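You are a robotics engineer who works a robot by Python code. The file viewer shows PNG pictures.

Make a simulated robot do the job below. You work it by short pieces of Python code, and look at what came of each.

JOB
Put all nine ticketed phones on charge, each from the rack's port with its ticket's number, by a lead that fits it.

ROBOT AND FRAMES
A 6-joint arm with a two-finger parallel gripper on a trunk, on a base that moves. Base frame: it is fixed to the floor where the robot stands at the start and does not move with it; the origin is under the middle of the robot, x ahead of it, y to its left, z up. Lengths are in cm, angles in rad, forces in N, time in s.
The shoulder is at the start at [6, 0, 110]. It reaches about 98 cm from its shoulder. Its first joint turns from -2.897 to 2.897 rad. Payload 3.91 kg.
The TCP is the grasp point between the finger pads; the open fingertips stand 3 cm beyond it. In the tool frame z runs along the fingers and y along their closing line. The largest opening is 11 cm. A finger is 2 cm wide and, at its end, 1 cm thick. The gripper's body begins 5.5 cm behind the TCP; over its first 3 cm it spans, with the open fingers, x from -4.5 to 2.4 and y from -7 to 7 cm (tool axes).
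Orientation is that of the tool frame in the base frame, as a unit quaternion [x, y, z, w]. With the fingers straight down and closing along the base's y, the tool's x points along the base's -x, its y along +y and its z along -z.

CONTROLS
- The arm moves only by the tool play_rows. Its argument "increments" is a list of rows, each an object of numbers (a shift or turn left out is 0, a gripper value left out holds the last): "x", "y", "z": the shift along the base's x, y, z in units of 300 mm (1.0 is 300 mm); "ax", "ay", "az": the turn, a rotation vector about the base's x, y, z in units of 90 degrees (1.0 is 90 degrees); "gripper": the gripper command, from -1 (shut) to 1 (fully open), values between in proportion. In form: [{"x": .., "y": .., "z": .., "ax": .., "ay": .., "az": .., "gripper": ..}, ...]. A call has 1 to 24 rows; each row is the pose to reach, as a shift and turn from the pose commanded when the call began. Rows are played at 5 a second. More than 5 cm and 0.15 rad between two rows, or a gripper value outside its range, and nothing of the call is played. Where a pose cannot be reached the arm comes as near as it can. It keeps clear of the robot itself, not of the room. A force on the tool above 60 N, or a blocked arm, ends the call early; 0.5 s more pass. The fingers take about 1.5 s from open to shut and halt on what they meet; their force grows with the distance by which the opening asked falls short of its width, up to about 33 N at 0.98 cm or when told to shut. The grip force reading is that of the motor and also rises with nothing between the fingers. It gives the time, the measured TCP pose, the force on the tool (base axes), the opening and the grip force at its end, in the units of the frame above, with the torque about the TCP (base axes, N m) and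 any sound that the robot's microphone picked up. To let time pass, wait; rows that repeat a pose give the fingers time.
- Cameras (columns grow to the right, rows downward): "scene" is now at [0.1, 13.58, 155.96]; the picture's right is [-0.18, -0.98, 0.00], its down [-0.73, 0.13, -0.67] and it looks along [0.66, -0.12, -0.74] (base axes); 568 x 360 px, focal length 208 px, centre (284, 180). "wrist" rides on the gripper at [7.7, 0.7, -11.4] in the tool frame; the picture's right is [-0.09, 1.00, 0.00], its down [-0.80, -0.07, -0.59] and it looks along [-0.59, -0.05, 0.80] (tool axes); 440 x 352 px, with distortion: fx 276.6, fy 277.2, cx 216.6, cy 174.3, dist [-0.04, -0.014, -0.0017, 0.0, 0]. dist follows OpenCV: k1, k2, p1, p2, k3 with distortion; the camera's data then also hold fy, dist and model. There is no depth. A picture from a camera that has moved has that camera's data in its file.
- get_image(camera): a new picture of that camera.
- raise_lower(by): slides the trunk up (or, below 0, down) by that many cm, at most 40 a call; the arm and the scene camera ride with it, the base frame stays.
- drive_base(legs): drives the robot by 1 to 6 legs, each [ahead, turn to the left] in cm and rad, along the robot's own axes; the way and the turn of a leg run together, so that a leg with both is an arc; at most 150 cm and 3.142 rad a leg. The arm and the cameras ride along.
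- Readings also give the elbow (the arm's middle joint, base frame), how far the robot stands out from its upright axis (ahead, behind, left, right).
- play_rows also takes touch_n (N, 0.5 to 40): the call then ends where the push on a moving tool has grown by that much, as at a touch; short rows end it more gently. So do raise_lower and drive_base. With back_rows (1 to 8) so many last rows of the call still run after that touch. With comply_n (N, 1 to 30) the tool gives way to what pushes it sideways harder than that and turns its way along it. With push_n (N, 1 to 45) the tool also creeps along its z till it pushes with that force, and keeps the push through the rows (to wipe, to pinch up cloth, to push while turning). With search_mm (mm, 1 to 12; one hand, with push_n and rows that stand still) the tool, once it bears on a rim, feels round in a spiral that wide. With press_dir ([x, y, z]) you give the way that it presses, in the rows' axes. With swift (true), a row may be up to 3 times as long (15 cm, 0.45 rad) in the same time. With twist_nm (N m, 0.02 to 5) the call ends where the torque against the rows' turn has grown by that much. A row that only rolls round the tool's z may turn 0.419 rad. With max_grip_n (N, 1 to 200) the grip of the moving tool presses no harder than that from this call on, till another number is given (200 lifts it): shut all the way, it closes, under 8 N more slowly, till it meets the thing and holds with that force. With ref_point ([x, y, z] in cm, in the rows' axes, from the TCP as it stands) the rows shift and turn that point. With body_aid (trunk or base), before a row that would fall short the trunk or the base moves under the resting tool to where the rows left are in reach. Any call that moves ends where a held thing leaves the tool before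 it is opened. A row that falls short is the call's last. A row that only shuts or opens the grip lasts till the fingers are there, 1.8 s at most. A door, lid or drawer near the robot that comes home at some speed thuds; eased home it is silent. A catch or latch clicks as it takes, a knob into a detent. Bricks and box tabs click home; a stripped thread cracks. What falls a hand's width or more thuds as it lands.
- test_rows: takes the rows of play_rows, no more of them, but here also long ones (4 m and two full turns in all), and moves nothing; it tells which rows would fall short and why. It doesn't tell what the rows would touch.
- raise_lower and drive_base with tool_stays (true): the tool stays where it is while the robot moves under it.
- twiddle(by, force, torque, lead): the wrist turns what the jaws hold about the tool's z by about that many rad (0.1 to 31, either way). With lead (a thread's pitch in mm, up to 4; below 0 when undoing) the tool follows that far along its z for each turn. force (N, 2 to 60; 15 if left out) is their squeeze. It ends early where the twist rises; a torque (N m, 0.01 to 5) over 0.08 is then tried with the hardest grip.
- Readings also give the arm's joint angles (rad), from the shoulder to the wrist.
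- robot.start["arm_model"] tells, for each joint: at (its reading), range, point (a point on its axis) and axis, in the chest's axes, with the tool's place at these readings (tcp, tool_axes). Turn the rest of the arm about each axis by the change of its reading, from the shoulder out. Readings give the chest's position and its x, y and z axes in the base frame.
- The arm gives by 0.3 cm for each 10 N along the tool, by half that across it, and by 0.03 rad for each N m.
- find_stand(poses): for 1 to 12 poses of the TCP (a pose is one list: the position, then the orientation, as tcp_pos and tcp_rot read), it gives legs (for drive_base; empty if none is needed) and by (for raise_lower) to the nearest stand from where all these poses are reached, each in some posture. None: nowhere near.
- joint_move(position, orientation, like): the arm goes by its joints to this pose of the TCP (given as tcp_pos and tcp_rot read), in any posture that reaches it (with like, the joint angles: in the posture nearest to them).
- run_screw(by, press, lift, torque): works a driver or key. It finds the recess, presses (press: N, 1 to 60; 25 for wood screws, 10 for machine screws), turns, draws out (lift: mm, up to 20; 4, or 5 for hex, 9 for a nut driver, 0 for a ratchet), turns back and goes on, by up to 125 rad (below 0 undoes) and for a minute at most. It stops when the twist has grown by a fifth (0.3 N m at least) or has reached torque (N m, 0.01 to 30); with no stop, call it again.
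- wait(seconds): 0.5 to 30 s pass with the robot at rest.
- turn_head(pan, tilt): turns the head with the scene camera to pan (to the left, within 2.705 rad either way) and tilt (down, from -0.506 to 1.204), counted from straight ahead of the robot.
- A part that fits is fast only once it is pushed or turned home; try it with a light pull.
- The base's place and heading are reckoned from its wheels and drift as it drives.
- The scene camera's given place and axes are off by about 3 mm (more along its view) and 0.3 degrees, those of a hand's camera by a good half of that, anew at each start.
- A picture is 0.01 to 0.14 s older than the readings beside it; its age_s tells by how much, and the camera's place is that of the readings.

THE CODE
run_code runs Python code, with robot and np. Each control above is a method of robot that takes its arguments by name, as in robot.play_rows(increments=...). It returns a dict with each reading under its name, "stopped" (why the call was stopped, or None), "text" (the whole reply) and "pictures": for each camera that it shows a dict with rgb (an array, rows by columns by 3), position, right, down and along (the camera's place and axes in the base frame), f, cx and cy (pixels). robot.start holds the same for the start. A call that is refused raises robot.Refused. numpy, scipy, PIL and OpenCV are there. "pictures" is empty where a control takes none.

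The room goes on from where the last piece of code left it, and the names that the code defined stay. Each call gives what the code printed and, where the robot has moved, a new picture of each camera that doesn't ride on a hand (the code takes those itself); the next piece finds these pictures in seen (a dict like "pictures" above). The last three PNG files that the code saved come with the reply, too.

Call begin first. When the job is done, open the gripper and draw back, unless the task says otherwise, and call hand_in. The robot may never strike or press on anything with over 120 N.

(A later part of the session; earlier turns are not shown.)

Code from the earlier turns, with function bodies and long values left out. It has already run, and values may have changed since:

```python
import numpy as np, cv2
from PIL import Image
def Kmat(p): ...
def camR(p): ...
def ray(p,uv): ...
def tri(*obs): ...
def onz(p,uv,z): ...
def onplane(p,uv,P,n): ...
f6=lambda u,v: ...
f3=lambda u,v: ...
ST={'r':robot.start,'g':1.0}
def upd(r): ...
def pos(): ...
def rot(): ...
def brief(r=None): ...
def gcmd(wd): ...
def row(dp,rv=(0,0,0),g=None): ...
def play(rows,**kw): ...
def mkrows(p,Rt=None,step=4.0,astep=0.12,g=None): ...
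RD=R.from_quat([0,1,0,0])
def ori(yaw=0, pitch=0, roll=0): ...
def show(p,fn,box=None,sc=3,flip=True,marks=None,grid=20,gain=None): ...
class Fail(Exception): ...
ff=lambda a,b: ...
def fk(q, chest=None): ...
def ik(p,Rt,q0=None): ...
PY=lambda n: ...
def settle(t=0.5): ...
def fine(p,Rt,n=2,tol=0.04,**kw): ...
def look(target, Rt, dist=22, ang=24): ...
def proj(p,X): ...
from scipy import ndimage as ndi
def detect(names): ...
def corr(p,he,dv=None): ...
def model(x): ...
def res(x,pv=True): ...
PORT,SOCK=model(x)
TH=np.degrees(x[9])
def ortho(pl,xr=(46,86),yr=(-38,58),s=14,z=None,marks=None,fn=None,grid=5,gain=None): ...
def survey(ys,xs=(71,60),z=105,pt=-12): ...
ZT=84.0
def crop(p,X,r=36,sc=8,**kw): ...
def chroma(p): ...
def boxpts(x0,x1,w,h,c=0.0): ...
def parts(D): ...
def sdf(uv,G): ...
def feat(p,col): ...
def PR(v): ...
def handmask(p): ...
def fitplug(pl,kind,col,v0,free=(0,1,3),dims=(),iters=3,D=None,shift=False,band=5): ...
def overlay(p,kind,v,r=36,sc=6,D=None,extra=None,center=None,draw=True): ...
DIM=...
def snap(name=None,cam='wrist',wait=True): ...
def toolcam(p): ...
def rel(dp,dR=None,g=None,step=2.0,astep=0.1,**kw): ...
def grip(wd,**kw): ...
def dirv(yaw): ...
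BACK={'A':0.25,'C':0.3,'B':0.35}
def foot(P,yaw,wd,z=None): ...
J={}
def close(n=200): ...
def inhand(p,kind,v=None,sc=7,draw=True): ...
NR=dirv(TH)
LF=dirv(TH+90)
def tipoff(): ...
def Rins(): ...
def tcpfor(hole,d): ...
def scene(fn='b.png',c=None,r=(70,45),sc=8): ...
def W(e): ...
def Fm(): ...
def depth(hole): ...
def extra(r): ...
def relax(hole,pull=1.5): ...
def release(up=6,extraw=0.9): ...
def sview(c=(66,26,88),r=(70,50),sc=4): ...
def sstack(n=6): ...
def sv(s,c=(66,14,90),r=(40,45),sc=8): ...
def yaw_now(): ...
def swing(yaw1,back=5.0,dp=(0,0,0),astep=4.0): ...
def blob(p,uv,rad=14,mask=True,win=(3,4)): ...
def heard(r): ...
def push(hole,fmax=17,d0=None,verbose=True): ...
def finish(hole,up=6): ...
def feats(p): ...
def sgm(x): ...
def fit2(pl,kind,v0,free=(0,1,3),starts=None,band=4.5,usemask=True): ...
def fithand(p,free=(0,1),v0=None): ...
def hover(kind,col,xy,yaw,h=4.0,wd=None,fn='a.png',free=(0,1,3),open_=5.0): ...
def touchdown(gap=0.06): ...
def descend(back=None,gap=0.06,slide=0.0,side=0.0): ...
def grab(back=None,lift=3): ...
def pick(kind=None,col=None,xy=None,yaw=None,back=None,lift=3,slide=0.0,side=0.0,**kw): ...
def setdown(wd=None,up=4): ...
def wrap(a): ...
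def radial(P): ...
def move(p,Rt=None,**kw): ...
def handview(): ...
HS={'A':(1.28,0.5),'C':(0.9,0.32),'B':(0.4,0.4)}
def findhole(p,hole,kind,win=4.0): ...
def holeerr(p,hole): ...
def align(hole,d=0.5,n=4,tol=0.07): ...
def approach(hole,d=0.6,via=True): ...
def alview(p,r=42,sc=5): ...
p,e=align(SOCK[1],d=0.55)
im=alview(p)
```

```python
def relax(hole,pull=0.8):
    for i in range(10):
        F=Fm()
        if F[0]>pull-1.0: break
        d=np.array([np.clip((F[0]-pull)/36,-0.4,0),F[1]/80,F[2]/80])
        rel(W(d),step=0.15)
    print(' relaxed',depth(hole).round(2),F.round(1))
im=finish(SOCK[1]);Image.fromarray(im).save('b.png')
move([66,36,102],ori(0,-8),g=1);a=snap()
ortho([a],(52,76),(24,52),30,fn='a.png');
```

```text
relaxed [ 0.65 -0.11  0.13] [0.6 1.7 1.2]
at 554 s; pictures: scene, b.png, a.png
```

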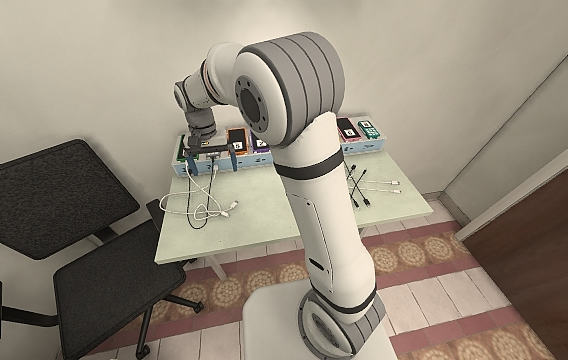

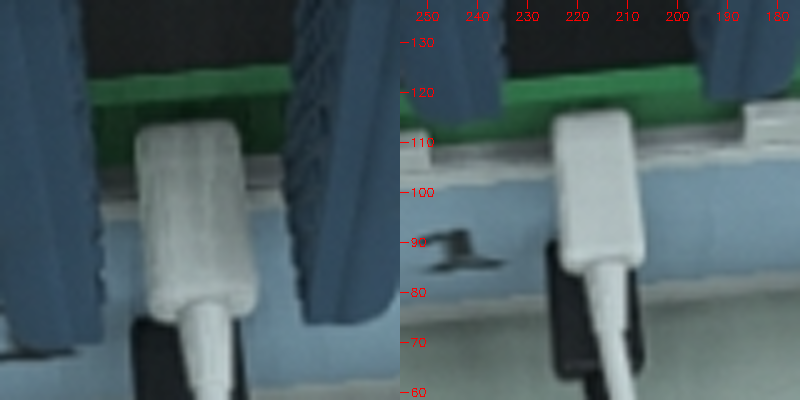

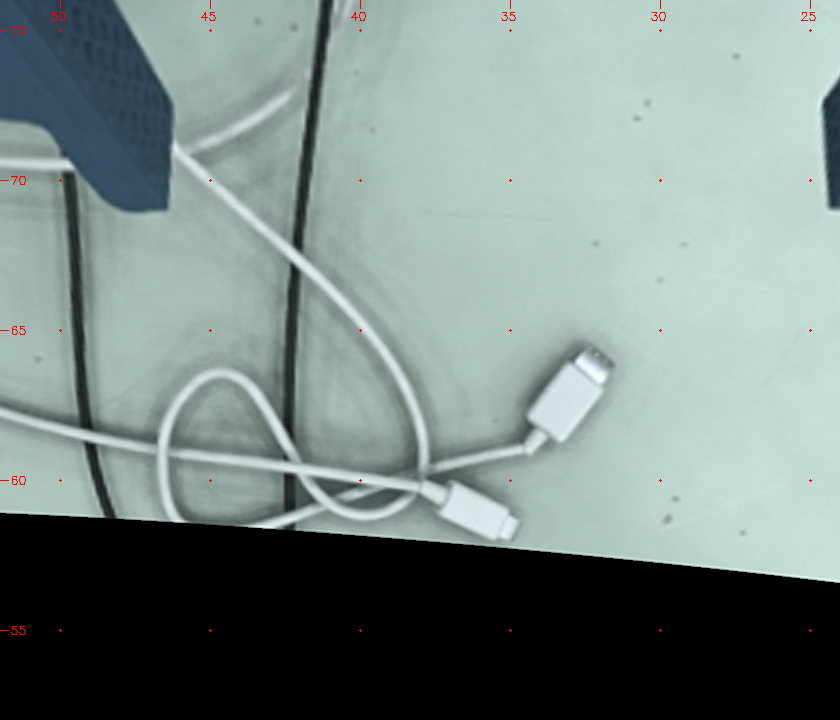

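```python
def plugin(hole,fmax=None,fn='b.png',via=True):
    im=approach(hole,via=via)
    if np.abs(J['e'][1:]).max()>0.16: Image.fromarray(im).save(fn);raise Fail('align')
    ok,d=push(hole,fmax=fmax or (17 if J['kind']=='A' else 14))
    if ok and d>DIM[J['kind']]['ml']-0.3:
        im2=finish(hole);Image.fromarray(np.hstack([cv2.resize(im,(400,400)),im2])).save(fn)
    else:
        Image.fromarray(np.hstack([im,cv2.resize(inhand(snap(),J['kind'],draw=False),(420,420))])).save(fn);raise Fail('not seated')
pick('A','w',[62.6,33.1],-36,wd=2.3,lift=2)
move([70,31,90.5],ori(-10),step=0.6);print(Fm())
plugin(PORT[3],via=False)
```

```text
plug [ 62.561  33.03   84.39  -37.771   0.      0.   ] fit 0.007
touch [np.float64(-0.01)] [-0.4, -0.9, 0.0]
grip 1.49 32.8 [0.6, -0.2, -0.8]
hand [0.323 0.008] [0.314 0.028] 0.016 0.013 w 1.49
[-0.903 -0.074 -0.3  ]
 err [ 0.06  0.11 -0.01] prior [ 0.05  0.09 -0.01] sc 1.52
 err [-0.1   0.07  0.12] prior [-0.1   0.15  0.13] sc 1.53
 err [-0.09  0.05  0.07] prior [-0.11  0.05  0.06] sc 1.57
 err [-0.09  0.05  0.08] prior [-0.11  0.05  0.07] sc 1.57
 err [ 0.07  0.01 -0.1 ] prior [ 0.03 -0.05 -0.13] sc 1.57
-0.07/0 0.13/2 0.18/3 0.07/7 0.22/7 0.26/7 0.39/13 0.83/9*heard: snap 0.79/12 0.79/17 | lat [-0.038  0.11 ] [0.883 0.8  ]
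 relaxed [ 0.8  -0.05  0.12] [ 2.6 -0.5 -2.5]
at 606 s; pictures: scene, a.png, b.png
```

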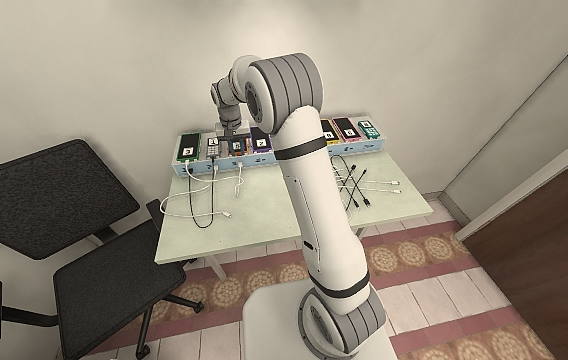

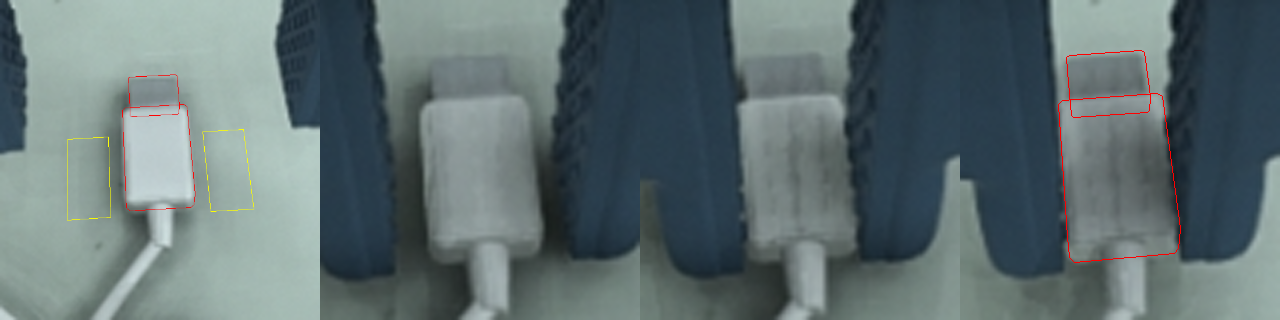

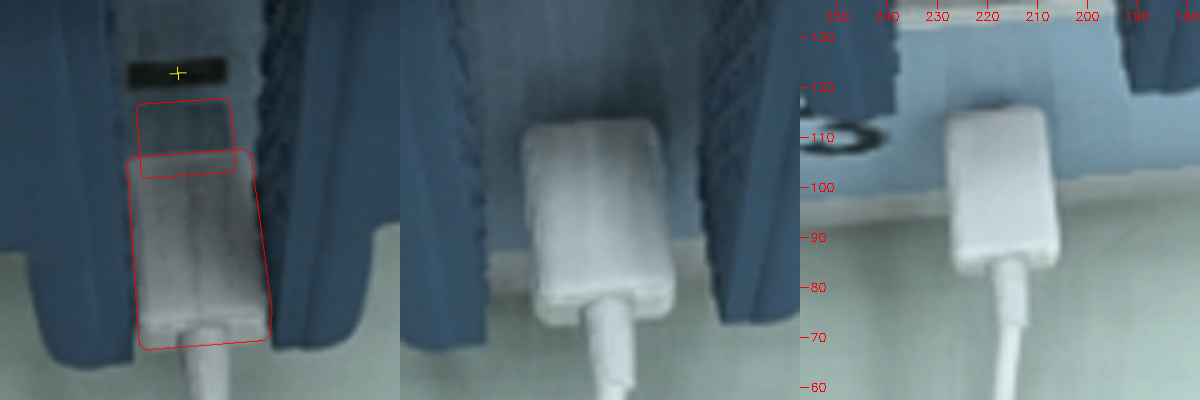

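```python
move([70,25,102],ori(0,-8),g=1)
CL=[]
for P in ([73,1,96],[65,1,96],[65,-11,96],[74,-11,97]):
    move(P,ori(0,-10),g=1);CL.append(snap())
ortho(CL,(52,80),(-20,8),46,z=84.5,fn='a.png',gain=(70,245),grid=5);
```

```text
at 614 s; pictures: scene, a.png
```

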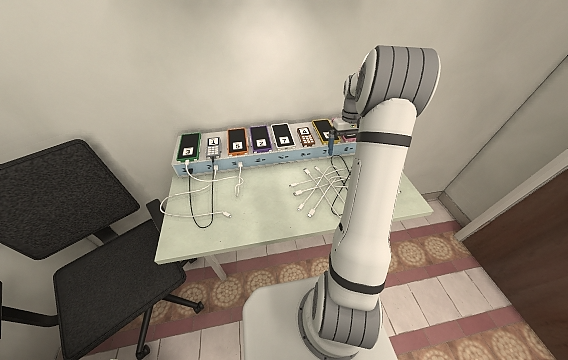

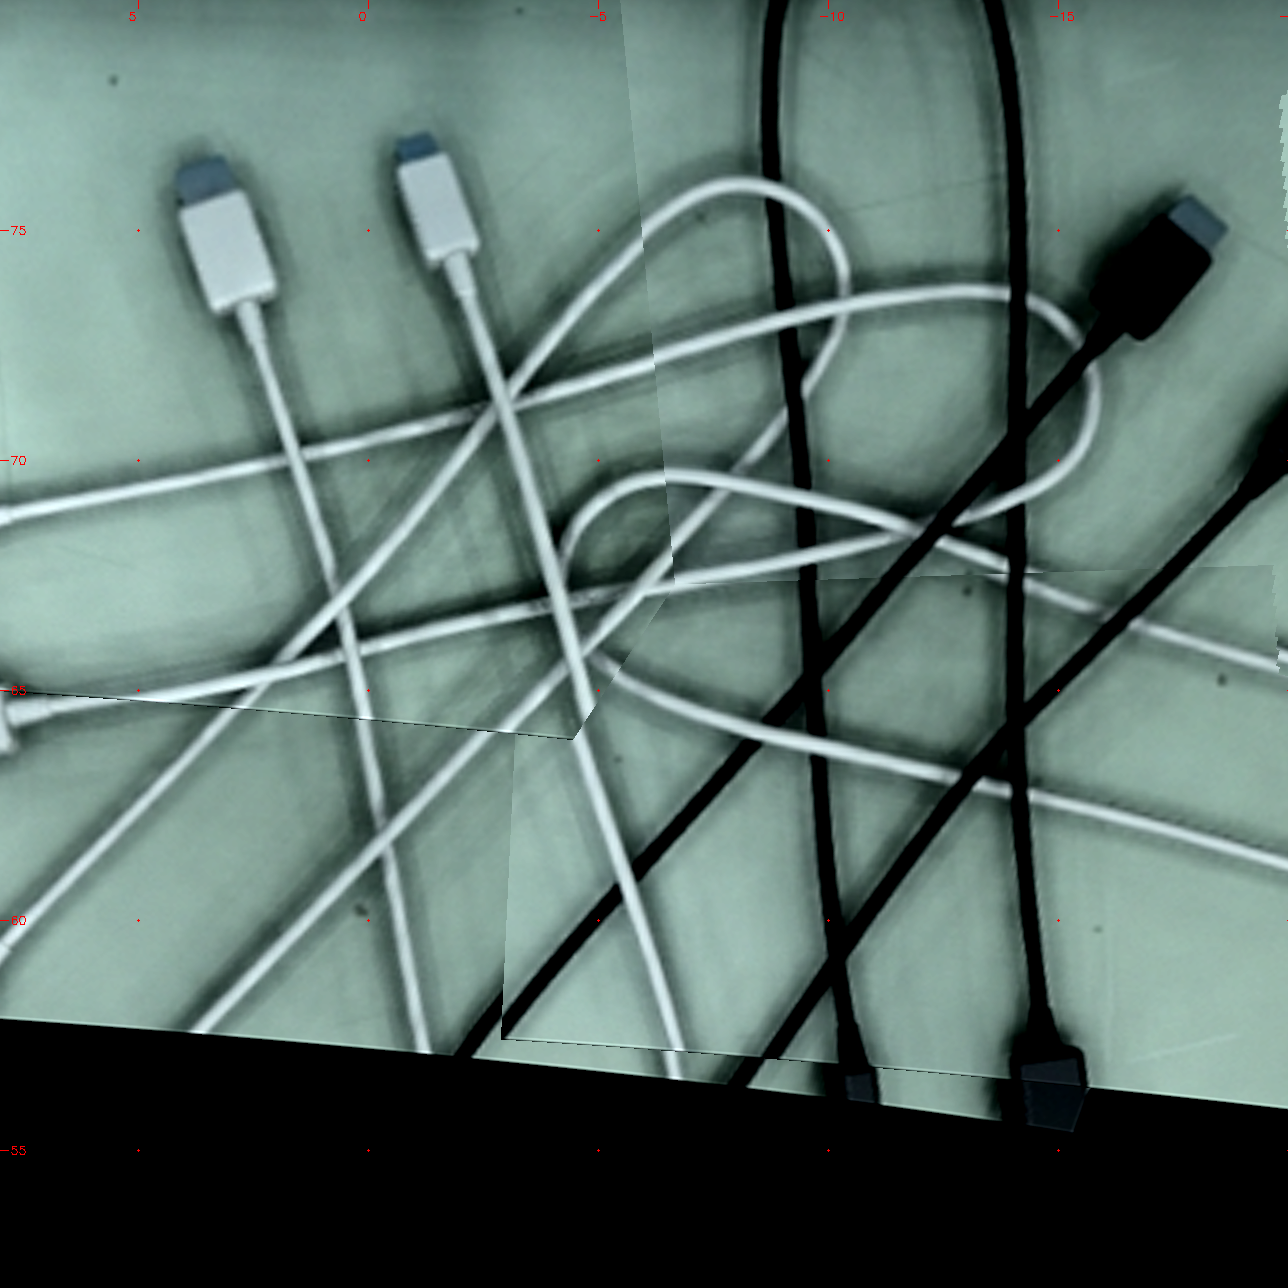

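```python
X=[(70.6,-14.1),(64.3,-14.1),(65.3,-9.7),(59.1,-10.2)]
rows_=[]
for P,yw in (([70,-12.5,92],0),([63,-11.5,92],0)):
    move(P,ori(yw,0),g=1);settle()
    L=[snap(wait=False) for i in range(6)];p=dict(L[0]);p['rgb']=np.mean([l['rgb'] for l in L],0);CL.append(p)
ims=[crop(CL[-2] if i in(0,) else CL[-1],[x,y,84.5],r=22,sc=8,gain=(5,70)) for i,(x,y) in enumerate(X)]
Image.fromarray(np.hstack(ims)).save('a.png')
```

```text
at 617 s; pictures: scene, a.png
```

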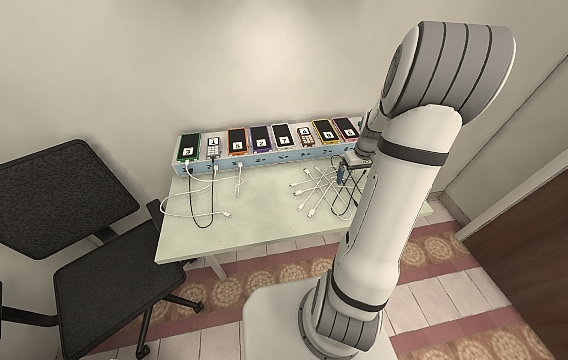

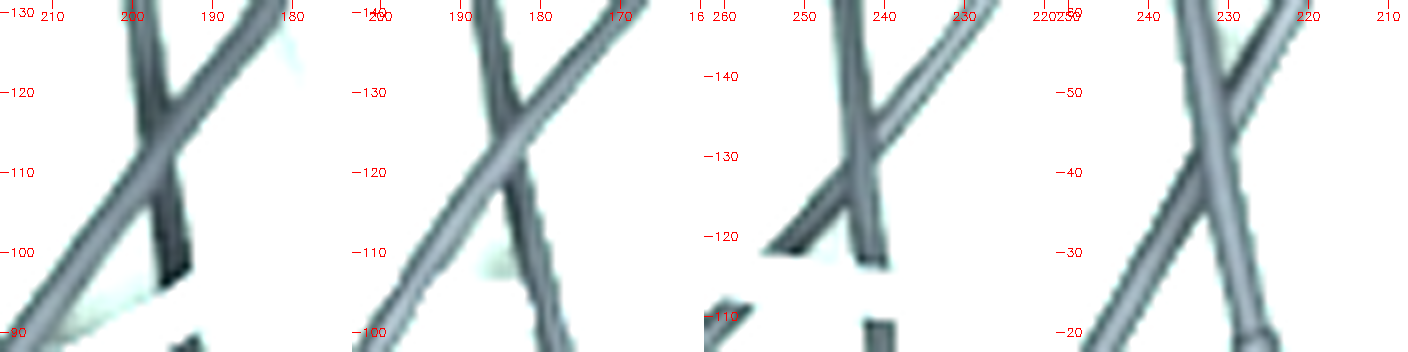

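```python
move([73,-2,97],ori(15),g=gcmd(4))
pick('C','w',[75.5,-1.4],17,open_=4,wd=2.2)
ims=[]
def sv2(c=(64,3,86),r=(65,42),sc=5): return sv(sstack(2),c=c,r=r,sc=sc)
move([70,0,101],ori(17),step=0.8);move([60,8,107],ori(30),step=0.8);move([52,20,110],ori(45),step=0.8);settle();ims.append(sv2())
Image.fromarray(np.hstack(ims)).save('b.png')
```

```text
plug [75.604 -1.447 84.31  17.151  0.     0.   ] fit 0.006
touch [np.float64(0.04)] [1.1, -0.2, 1.1]
grip 1.12 32.9 [0.1, -0.4, -0.4]
hand [0.218 0.04 ] [0.153 0.034] 0.012 0.012 w 1.12
at 644 s; pictures: scene, a.png, b.png
```

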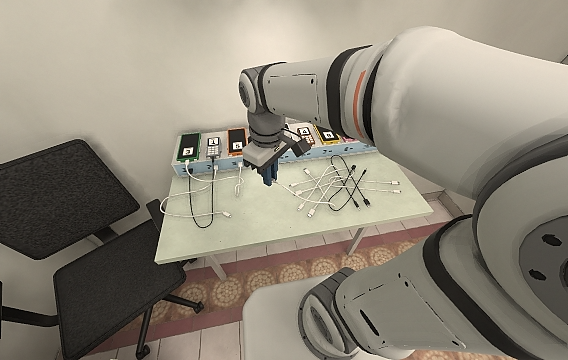

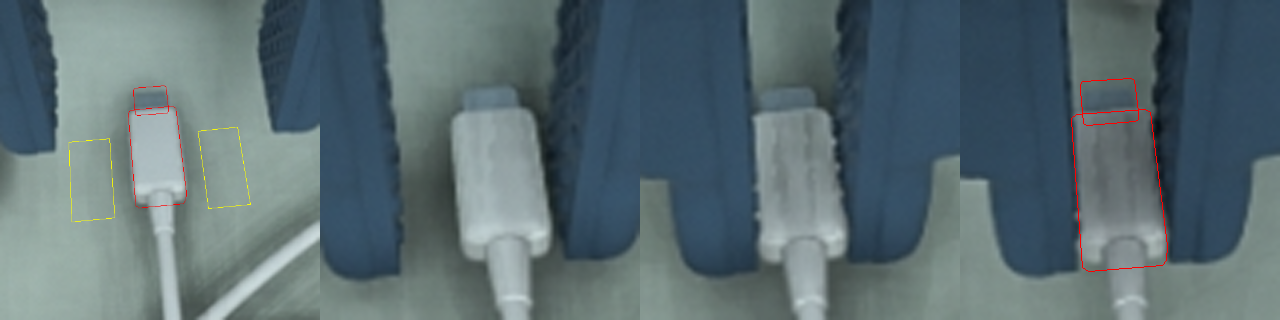

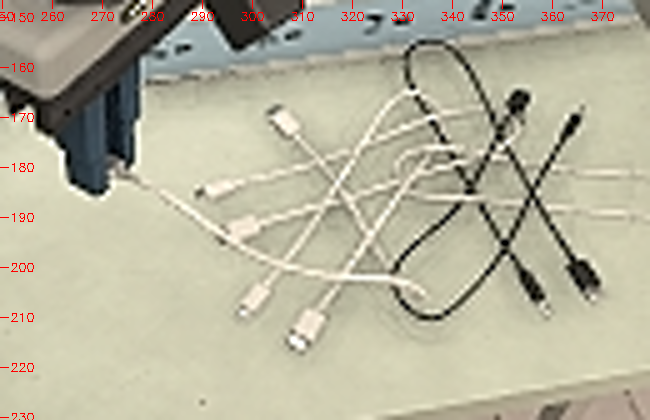

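```python
ims=[sv2(c=(62,0,85),r=(40,32),sc=8)]
for P in ([49,27,110],[47,33,110],[46,39,110]):
    move(P,ori(60),step=0.6);settle();ims.append(sv2(c=(62,0,85),r=(40,32),sc=8));print(Fm())
Image.fromarray(np.vstack([np.hstack(ims[:2]),np.hstack(ims[2:])])).save('a.png')
```

```text
[ 0.097 -0.103 -0.2  ]
[ 0.006  0.2   -1.3  ]
[ 0.788 -0.423 -0.7  ]
at 657 s; pictures: scene, a.png
```

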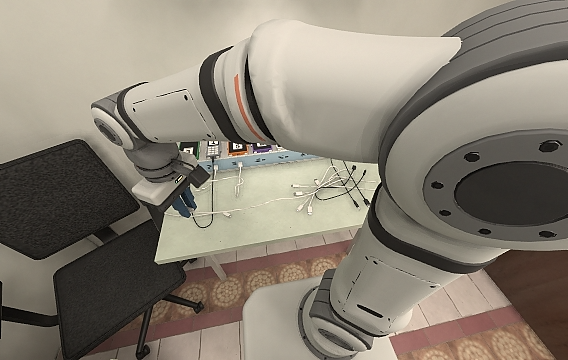

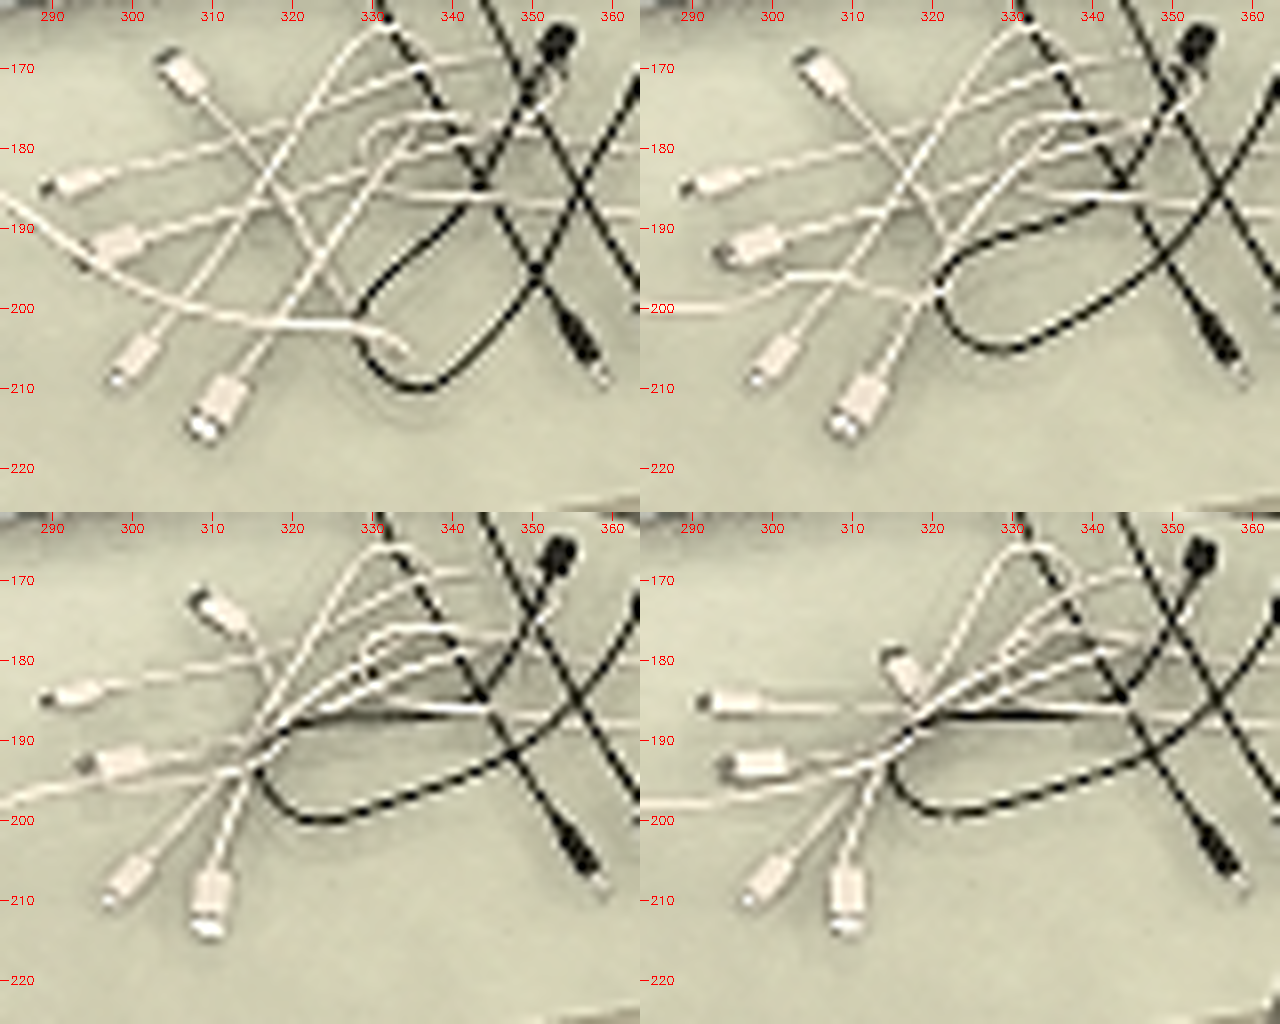

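```python
J['h'][0]=0.2
move([52,28,108],ori(40),step=0.8);move([64,26,103],ori(15),step=0.8)
p=snap();print(fithand(p))
plugin(SOCK[3])
```

```text
(array([ 0.004,  0.042, -2.75 ,  0.   ,  0.   ,  0.   ]), np.float64(0.012160603475287551))
 err [-0.04  0.12  0.12] prior [-0.04  0.12  0.12] sc 1.23
 err [-0.04  0.04 -0.01] prior [-0.02  0.06  0.  ] sc 1.47
0.03/1 0.17/1 0.10/3 0.34/6 0.32/7 0.30/9 0.59/11 0.69/10*heard: snap 0.71/13 0.75/17 | lat [0.004 0.167] [-0.717  0.2  ]
 relaxed [ 0.57 -0.15  0.16] [ 1.3 -0.2 -1.2]
at 701 s; pictures: scene, b.png
```

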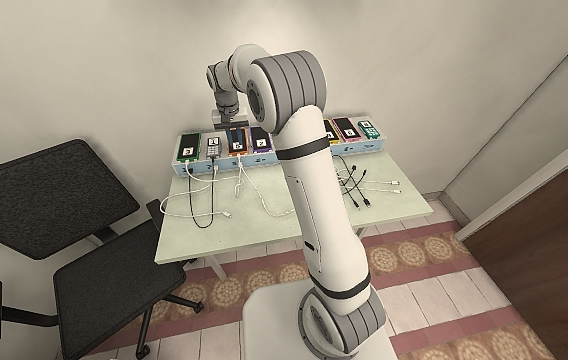

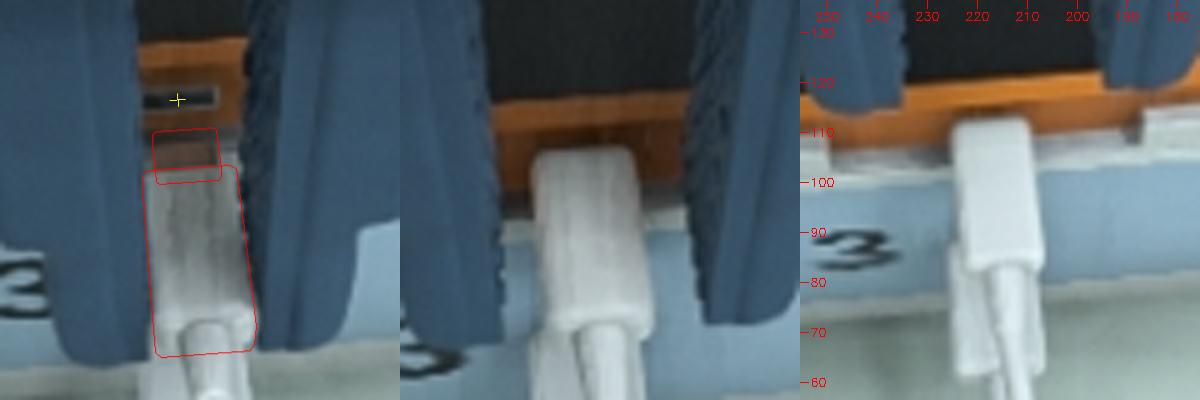

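```python
move([72,22,104],ori(0,-8),g=1)
SV=survey([22,8,-6,-20],xs=(74,62),z=102)
ortho(SV,(48,84),(-34,36),20,fn='a.png')
move([67,2,93],ori(0,-5));a=snap();show(a,'b.png',box=(100,10,340,190),sc=5,grid=0,gain=(30,245));
```

```text
at 719 s; pictures: scene, a.png, b.png
```

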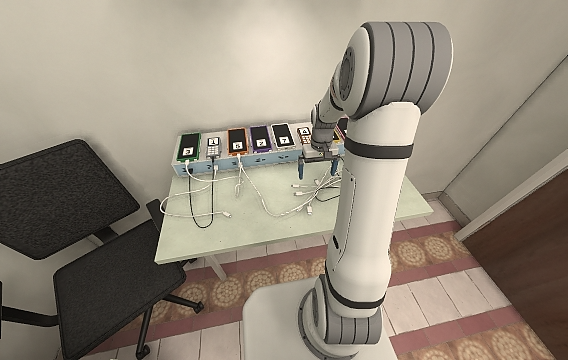

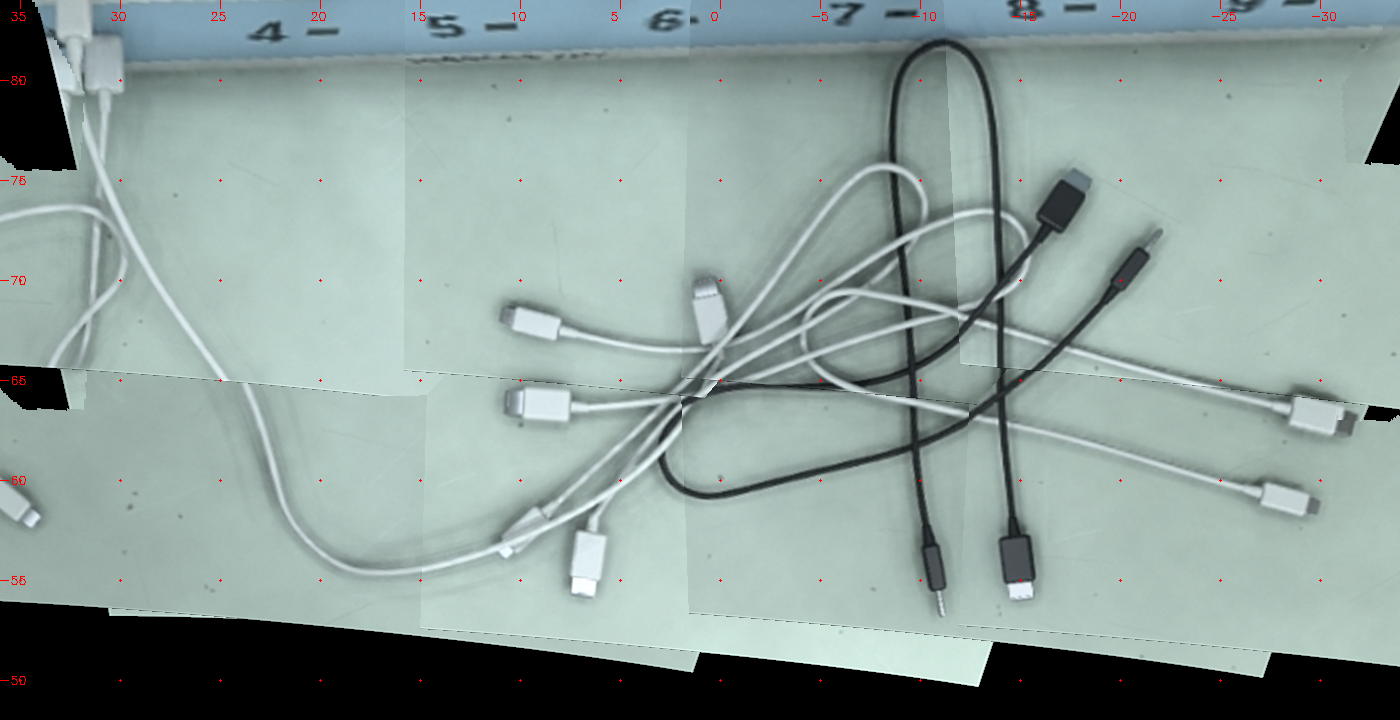

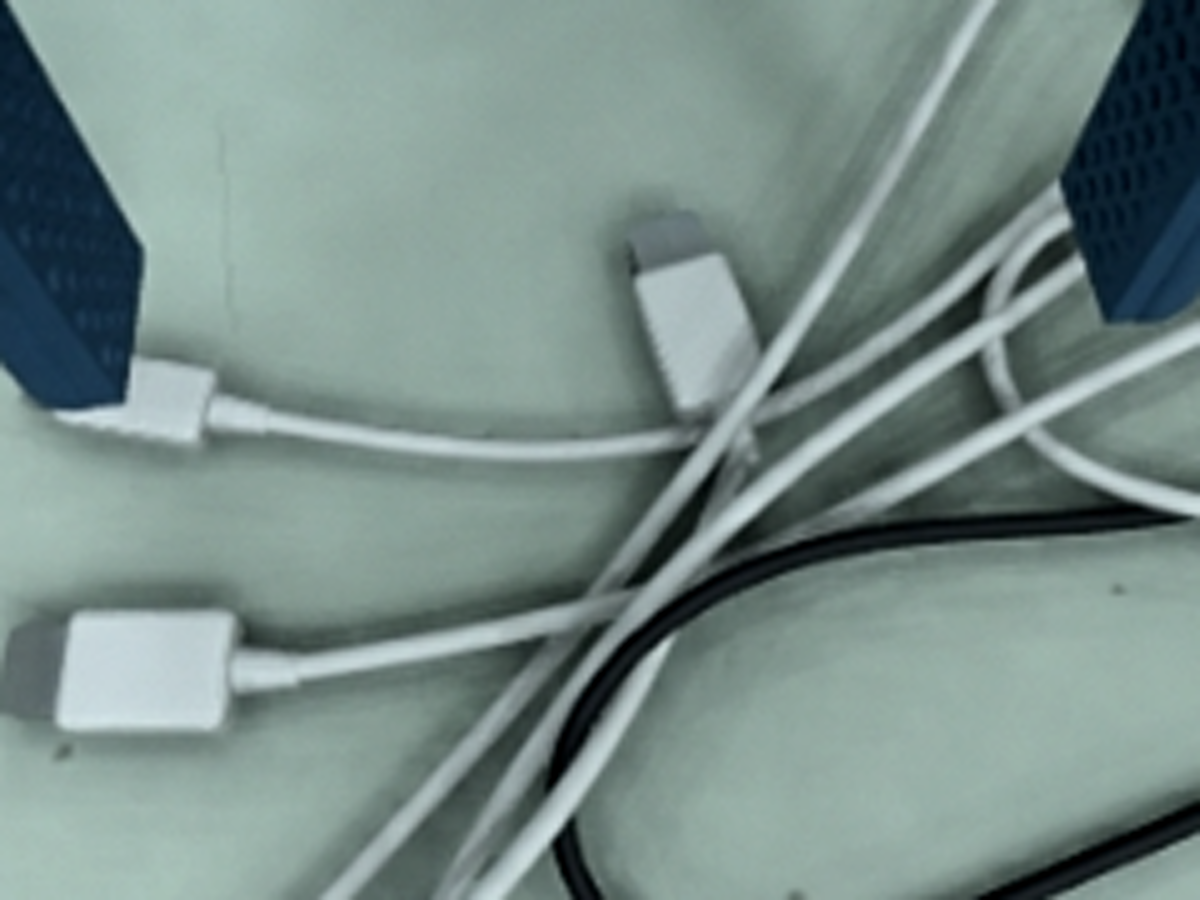

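```python
J.update(kind='C',col='w');J['h']=np.array([0.3,0.05,-2.75,0,0,0])
hole=SOCK[3];P=tcpfor(hole,-0.68)
move([70,20,103],ori(0),g=gcmd(2.2));move(P+[0,0,4],ori(TH),g=gcmd(2.2));p=snap()
v,e=fit2([p],'C',np.r_[hole-NR*1.15,TH,0,0],free=(0,1));print(v,hole-NR*1.15,e)
G=v[:3]-NR*0.3+[0,0,2.75];d=G-p['tcp'];rel([d[0],d[1],0]);r=rel([0,0,d[2]],step=0.3,touch_n=3);print(r['stopped']);p=snap()
close();p1=snap();print(fithand(p1),Fm())
for i in range(12):
    r=rel(-NR*0.15,step=0.08,touch_n=15);F=Fm();dd=depth(hole);print('%.2f/%.0f'%(dd[0],F[0]),heard(r),end=' ')
    if dd[0]<-0.3 or F[0]>22: break
p2=snap()
Image.fromarray(np.hstack([inhand(q,'C',sc=4,draw=False) for q in(p,p1,p2)])).save('a.png')
```

```text
[79.589 29.761 92.409  1.657  0.     0.   ] [79.689 29.851 92.409] 0.10741285799086064
None
grip 1.12 33.4 [0.5, 0.4, 0.3]
(array([ 0.378,  0.021, -2.75 ,  0.   ,  0.   ,  0.   ]), np.float64(0.05421639689602362)) [-0.423 -0.788  0.   ]
0.67/6 [] 0.61/8 [] -0.07/0 [] -0.19/0 [] -0.18/0 [] -0.29/0 [] -0.48/0 []
at 743 s; pictures: scene, a.png
```

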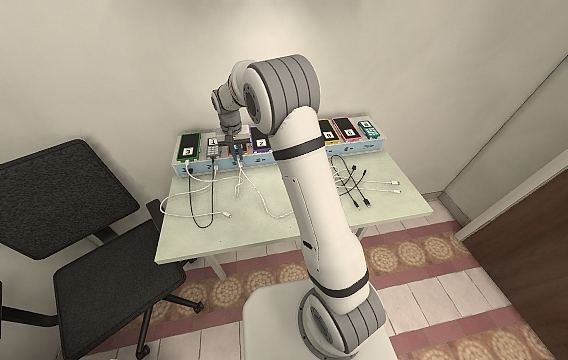

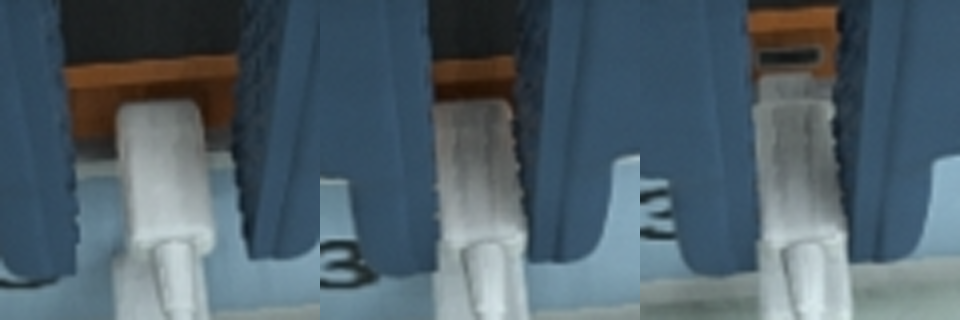

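```python
J['h'][0]=0.35
rel(-NR*3+[0,0,2],step=0.6)
ims=[]
for P,yw in (([66,16,118],20),([56,2,123],40),([46,-3,118],70),([44,4,108],90)):
    move(P,ori(yw),step=0.8,astep=0.07);settle();ims.append(sv2(c=(58,4,85),r=(50,36),sc=6))
Image.fromarray(np.vstack([np.hstack(ims[:2]),np.hstack(ims[2:])])).save('a.png');print(ST['r']['joint angles'])
```

```text
move err 10.35 0.292
t 763.8 p [45.8, -1.82, 116.37] q [-0.597, 0.803, 0.0, 0.001] F [-0.2, 0.3, 0.2] T [0.01, 0.03, -0.01] w 1.12 32.8 stop None []
time: 763.8
tcp_pos: [45.8, -1.82, 116.37]
tcp_rot: [-0.597, 0.803, 0.0, 0.001]
force: [-0.2, 0.3, 0.2]
torque: [0.01, 0.03, -0.01]
grip_width: 1.12
gripper_force: 32.8
joint angles: [0.476, -0.407, 0.0, 2.117, 0.0, 1.431, -1.74]
elbow: [12.5, 14.76, 138.21]
out of reach, approached as far as the arm can: row 3 (row 3: the arm would meet the robot's body; short by 0.4 cm and 0.017 rad)
joints allow a turn about the tool's z of: [4.712, -1.222]
trunk travel left (down, up): [-42.6, 18.4]
robot x, y, heading: [17.65, 8.93, 0.011]
stands out: [34.1, 26.0, 26.3, 26.3]
chest position: [17.62, 9.17, 99.92]
chest axes: [[0.9999, 0.0145, 0.0], [-0.0145, 0.9999, 0.0], [0.0, 0.0, 1.0]]
head pan, tilt: [-0.182, 0.84]
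Traceback (most recent call last):
  File "code62", line 6, in <module>
    move(P,ori(yw),step=0.8,astep=0.07);settle();ims.append(sv2(c=(58,4,85),r=(50,36),sc=6))
    ~~~~^^^^^^^^^^^^^^^^^^^^^^^^^^^^^^^
  File "code49", line 12, in move
    return _move(p,Rt,**kw)
  File "code6", line 12, in move
    if bad and strict: print(r['text']); raise Fail('move')
                                         ^^^^^^^^^^^^^^^^^^
Fail: move
at 764 s; pictures: scene
```

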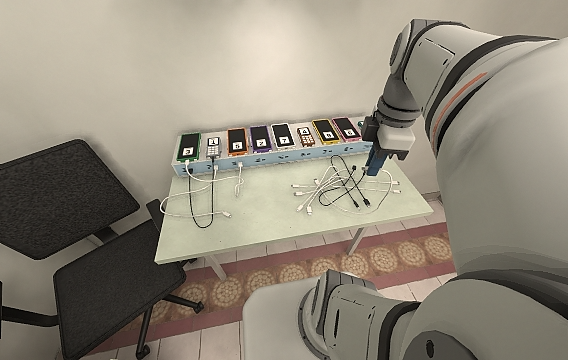

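```python
settle();ims.append(sv2(c=(58,-4,85),r=(50,36),sc=6))
Image.fromarray(np.vstack([np.hstack(ims[:2]),np.hstack(ims[2:])])).save('a.png')
for P in ([48,6,110],[50,10,104],[52,22,96]): print(robot.test_rows(increments=mkrows(P,ori(90)))['text'][:150])
```

```text
every row is in reach
every row is in reach
every row is in reach
at 764 s; pictures: scene, a.png
```

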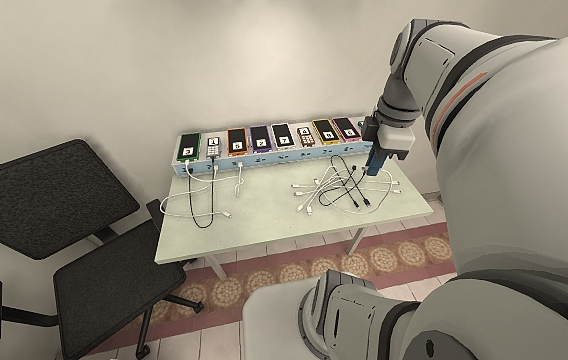

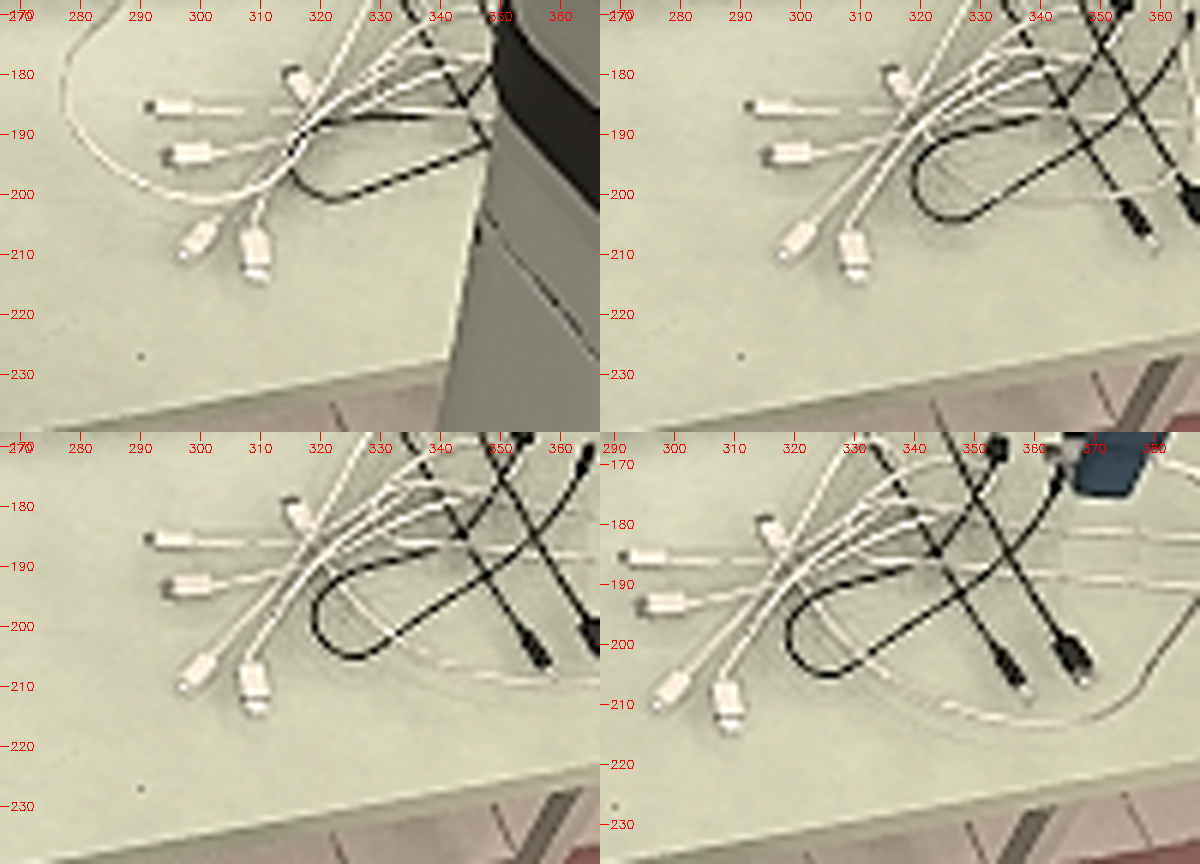

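```python
move([48,3,106],ori(85),step=0.8);move([49,11,98],ori(85),step=0.8);move([51,19,90],ori(80),step=0.8)
setdown()
move([60,10,102],ori(0,-8),g=1)
SV=survey([12,-3],xs=(71,58),z=101)
ortho(SV,(45,80),(-24,28),24,fn='a.png');
```

```text
touch [np.float64(0.0)] [-0.6, 0.9, 0.7]
at 793 s; pictures: scene, a.png
```

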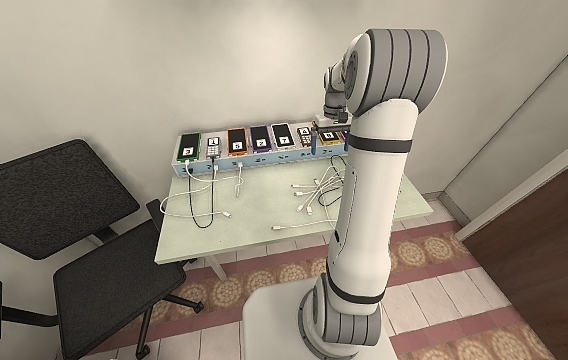

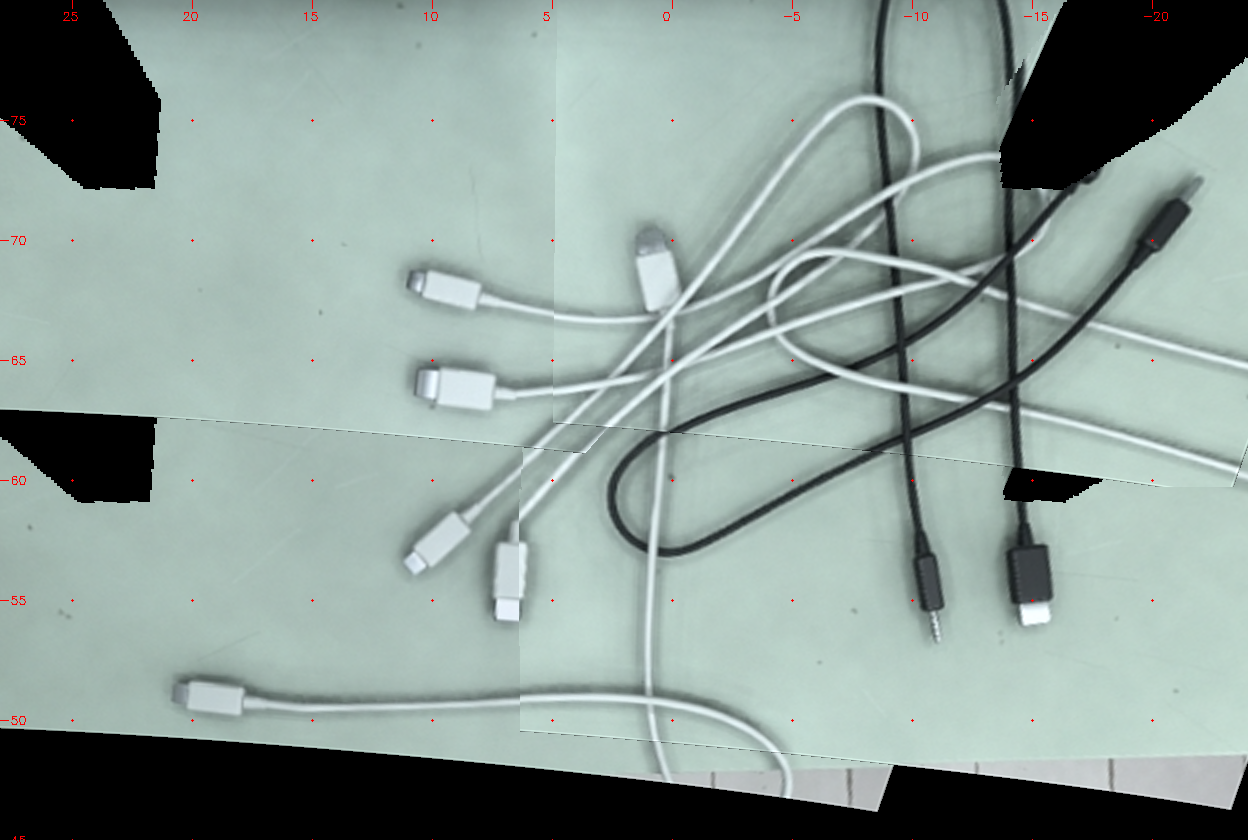

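```python
def clampyaw(P,yaw,lim=169):
    r=radial(P);return r+np.clip(wrap(yaw-r),-lim,lim)
def hover(kind,col,xy,yaw,h=4.0,wd=None,fn='a.png',free=(0,1,3),open_=4.0,ty=None):
    wd=wd or DIM[kind]['W']+1.0
    tyaw=clampyaw(xy,yaw) if ty is None else ty
    P=np.r_[xy[:2],ZT+3+h]-dirv(yaw)*BACK[kind]
    if np.linalg.norm(pos()[:2]-P[:2])>2.5 or abs(wrap(yaw_now()-tyaw))>25:
        zz=max(pos()[2],101) if np.linalg.norm(pos()[:2]-P[:2])>2.5 else max(pos()[2],95)
        move(np.r_[pos()[:2],zz],None,g=gcmd(open_));move(np.r_[P[:2],zz],ori(tyaw),g=gcmd(open_))
    move(P,ori(tyaw),g=gcmd(open_),step=2.0)
    p=snap()
    v,e=fit2([p],kind,[xy[0],xy[1],ZT+DIM[kind]['H']/2,yaw,0,0],free=free)
    gy=radial(xy)+np.clip(tyaw-radial(xy)+wrap(v[3]-tyaw),-170,170) if ty is None else ty
    J.update(kind=kind,col=col,v=v,p=p,wd=wd,gy=gy,fit=e)
    G=v[:3]-dirv(v[3])*BACK[kind]
    print('plug',v.round(2),'fit %.3f'%e,'grip yaw %.0f'%gy)
    im=overlay(p,kind,v,r=55,sc=5,extra=foot(G,gy,wd)); J['im']=im
    if fn: Image.fromarray(im).save(fn)
    return v
def descend(back=None,gap=0.06,slide=0.0,side=0.0):
    kind,v,p,wd=J['kind'],J['v'],J['p'],J['wd']
    back=BACK[kind] if back is None else back
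    G=v[:3]+dirv(v[3])*(slide-back)+dirv(v[3]+90)*side;G[2]=ZT+3+1.3
    grip(wd)
    d=G-p['tcp'];rel([d[0],d[1],0],ori(J['gy'])*p['rot'].inv(),step=1.0);rel([0,0,d[2]],step=0.7);settle()
    z=touchdown(gap)
    if slide and z<0.25: rel(-dirv(v[3])*slide,step=0.2)
    return z
def pick(kind=None,col=None,xy=None,yaw=None,back=None,lift=3,slide=0.0,side=0.0,zmax=0.28,**kw):
    if kind:
        hover(kind,col,xy,yaw,fn=None,**kw)
        if J['fit']>0.045 or np.linalg.norm(J['v'][:2]-xy[:2])>0.9: Image.fromarray(J['im']).save('a.png');raise Fail('check fit')
    kind=J['kind']
    tz=descend(back,slide=slide,side=side)
    if tz>zmax:
        Image.fromarray(np.hstack([cv2.resize(J['im'],(480,480)),inhand(snap(),kind,v=np.array([.2,0,-2.7,0,0,0]),sc=6,draw=False)])).save('a.png');raise Fail('fingers landed high')
    grab(back,lift)
hover('A','w',[56.1,6.6],174,wd=2.4);
```

```text
plug [ 56.15   6.72  84.39 176.13   0.     0.  ] fit 0.010 grip yaw 166
at 802 s; pictures: scene, a.png
```

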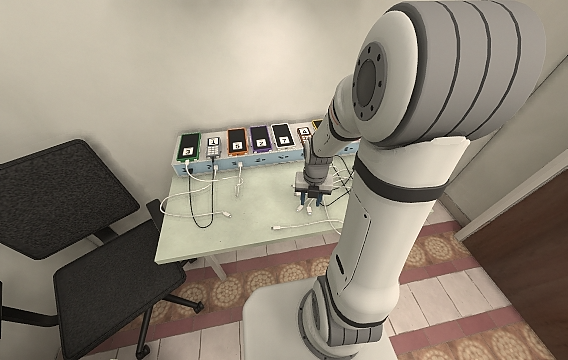

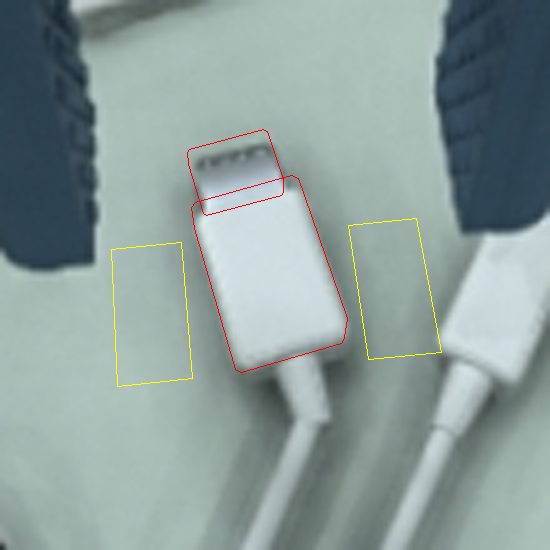

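```python
J['wd']=2.25
pick(side=0.08,lift=3)
move([61,7,95],ori(120),step=0.6,astep=0.07);move([68,5,95],ori(55),step=0.6,astep=0.07);move([73,2,93],ori(5),step=0.6,astep=0.07)
p=snap();print(fithand(p),fithand(p,(0,1,4)))
plugin(PORT[6],via=False)
```

```text
touch [np.float64(-0.03)] [-0.3, 0.6, 0.9]
grip 1.49 32.9 [0.5, 0.2, 0.1]
hand [0.374 0.067] [0.53 0.08] 0.014 0.015 w 1.49
(array([ 0.331,  0.038, -2.67 ,  0.   ,  0.   ,  0.   ]), np.float64(0.007580044388834939)) (array([ 0.428,  0.035, -2.67 ,  0.   , -6.896,  0.   ]), np.float64(0.006896236358182843))
 err [-0.22  0.07 -0.08] prior [-0.22  0.02 -0.07] sc 1.61
 err [-0.    0.03 -0.07] prior [-0.02  0.09 -0.09] sc 1.56
 err [-0.02  0.02 -0.04] prior [-0.04  0.09 -0.05] sc 1.57
-0.11/1 0.07/0 0.16/2 0.28/2 0.33/5 0.35/7 0.62/9 0.70/11 0.72/12 0.89/9*heard: snap 1.10/12 1.10/18 | lat [-0.024  0.032] [0.226 2.   ]
 relaxed [ 1.09 -0.02  0.05] [2.1 1.5 0.2]
at 861 s; pictures: scene, a.png, b.png
```

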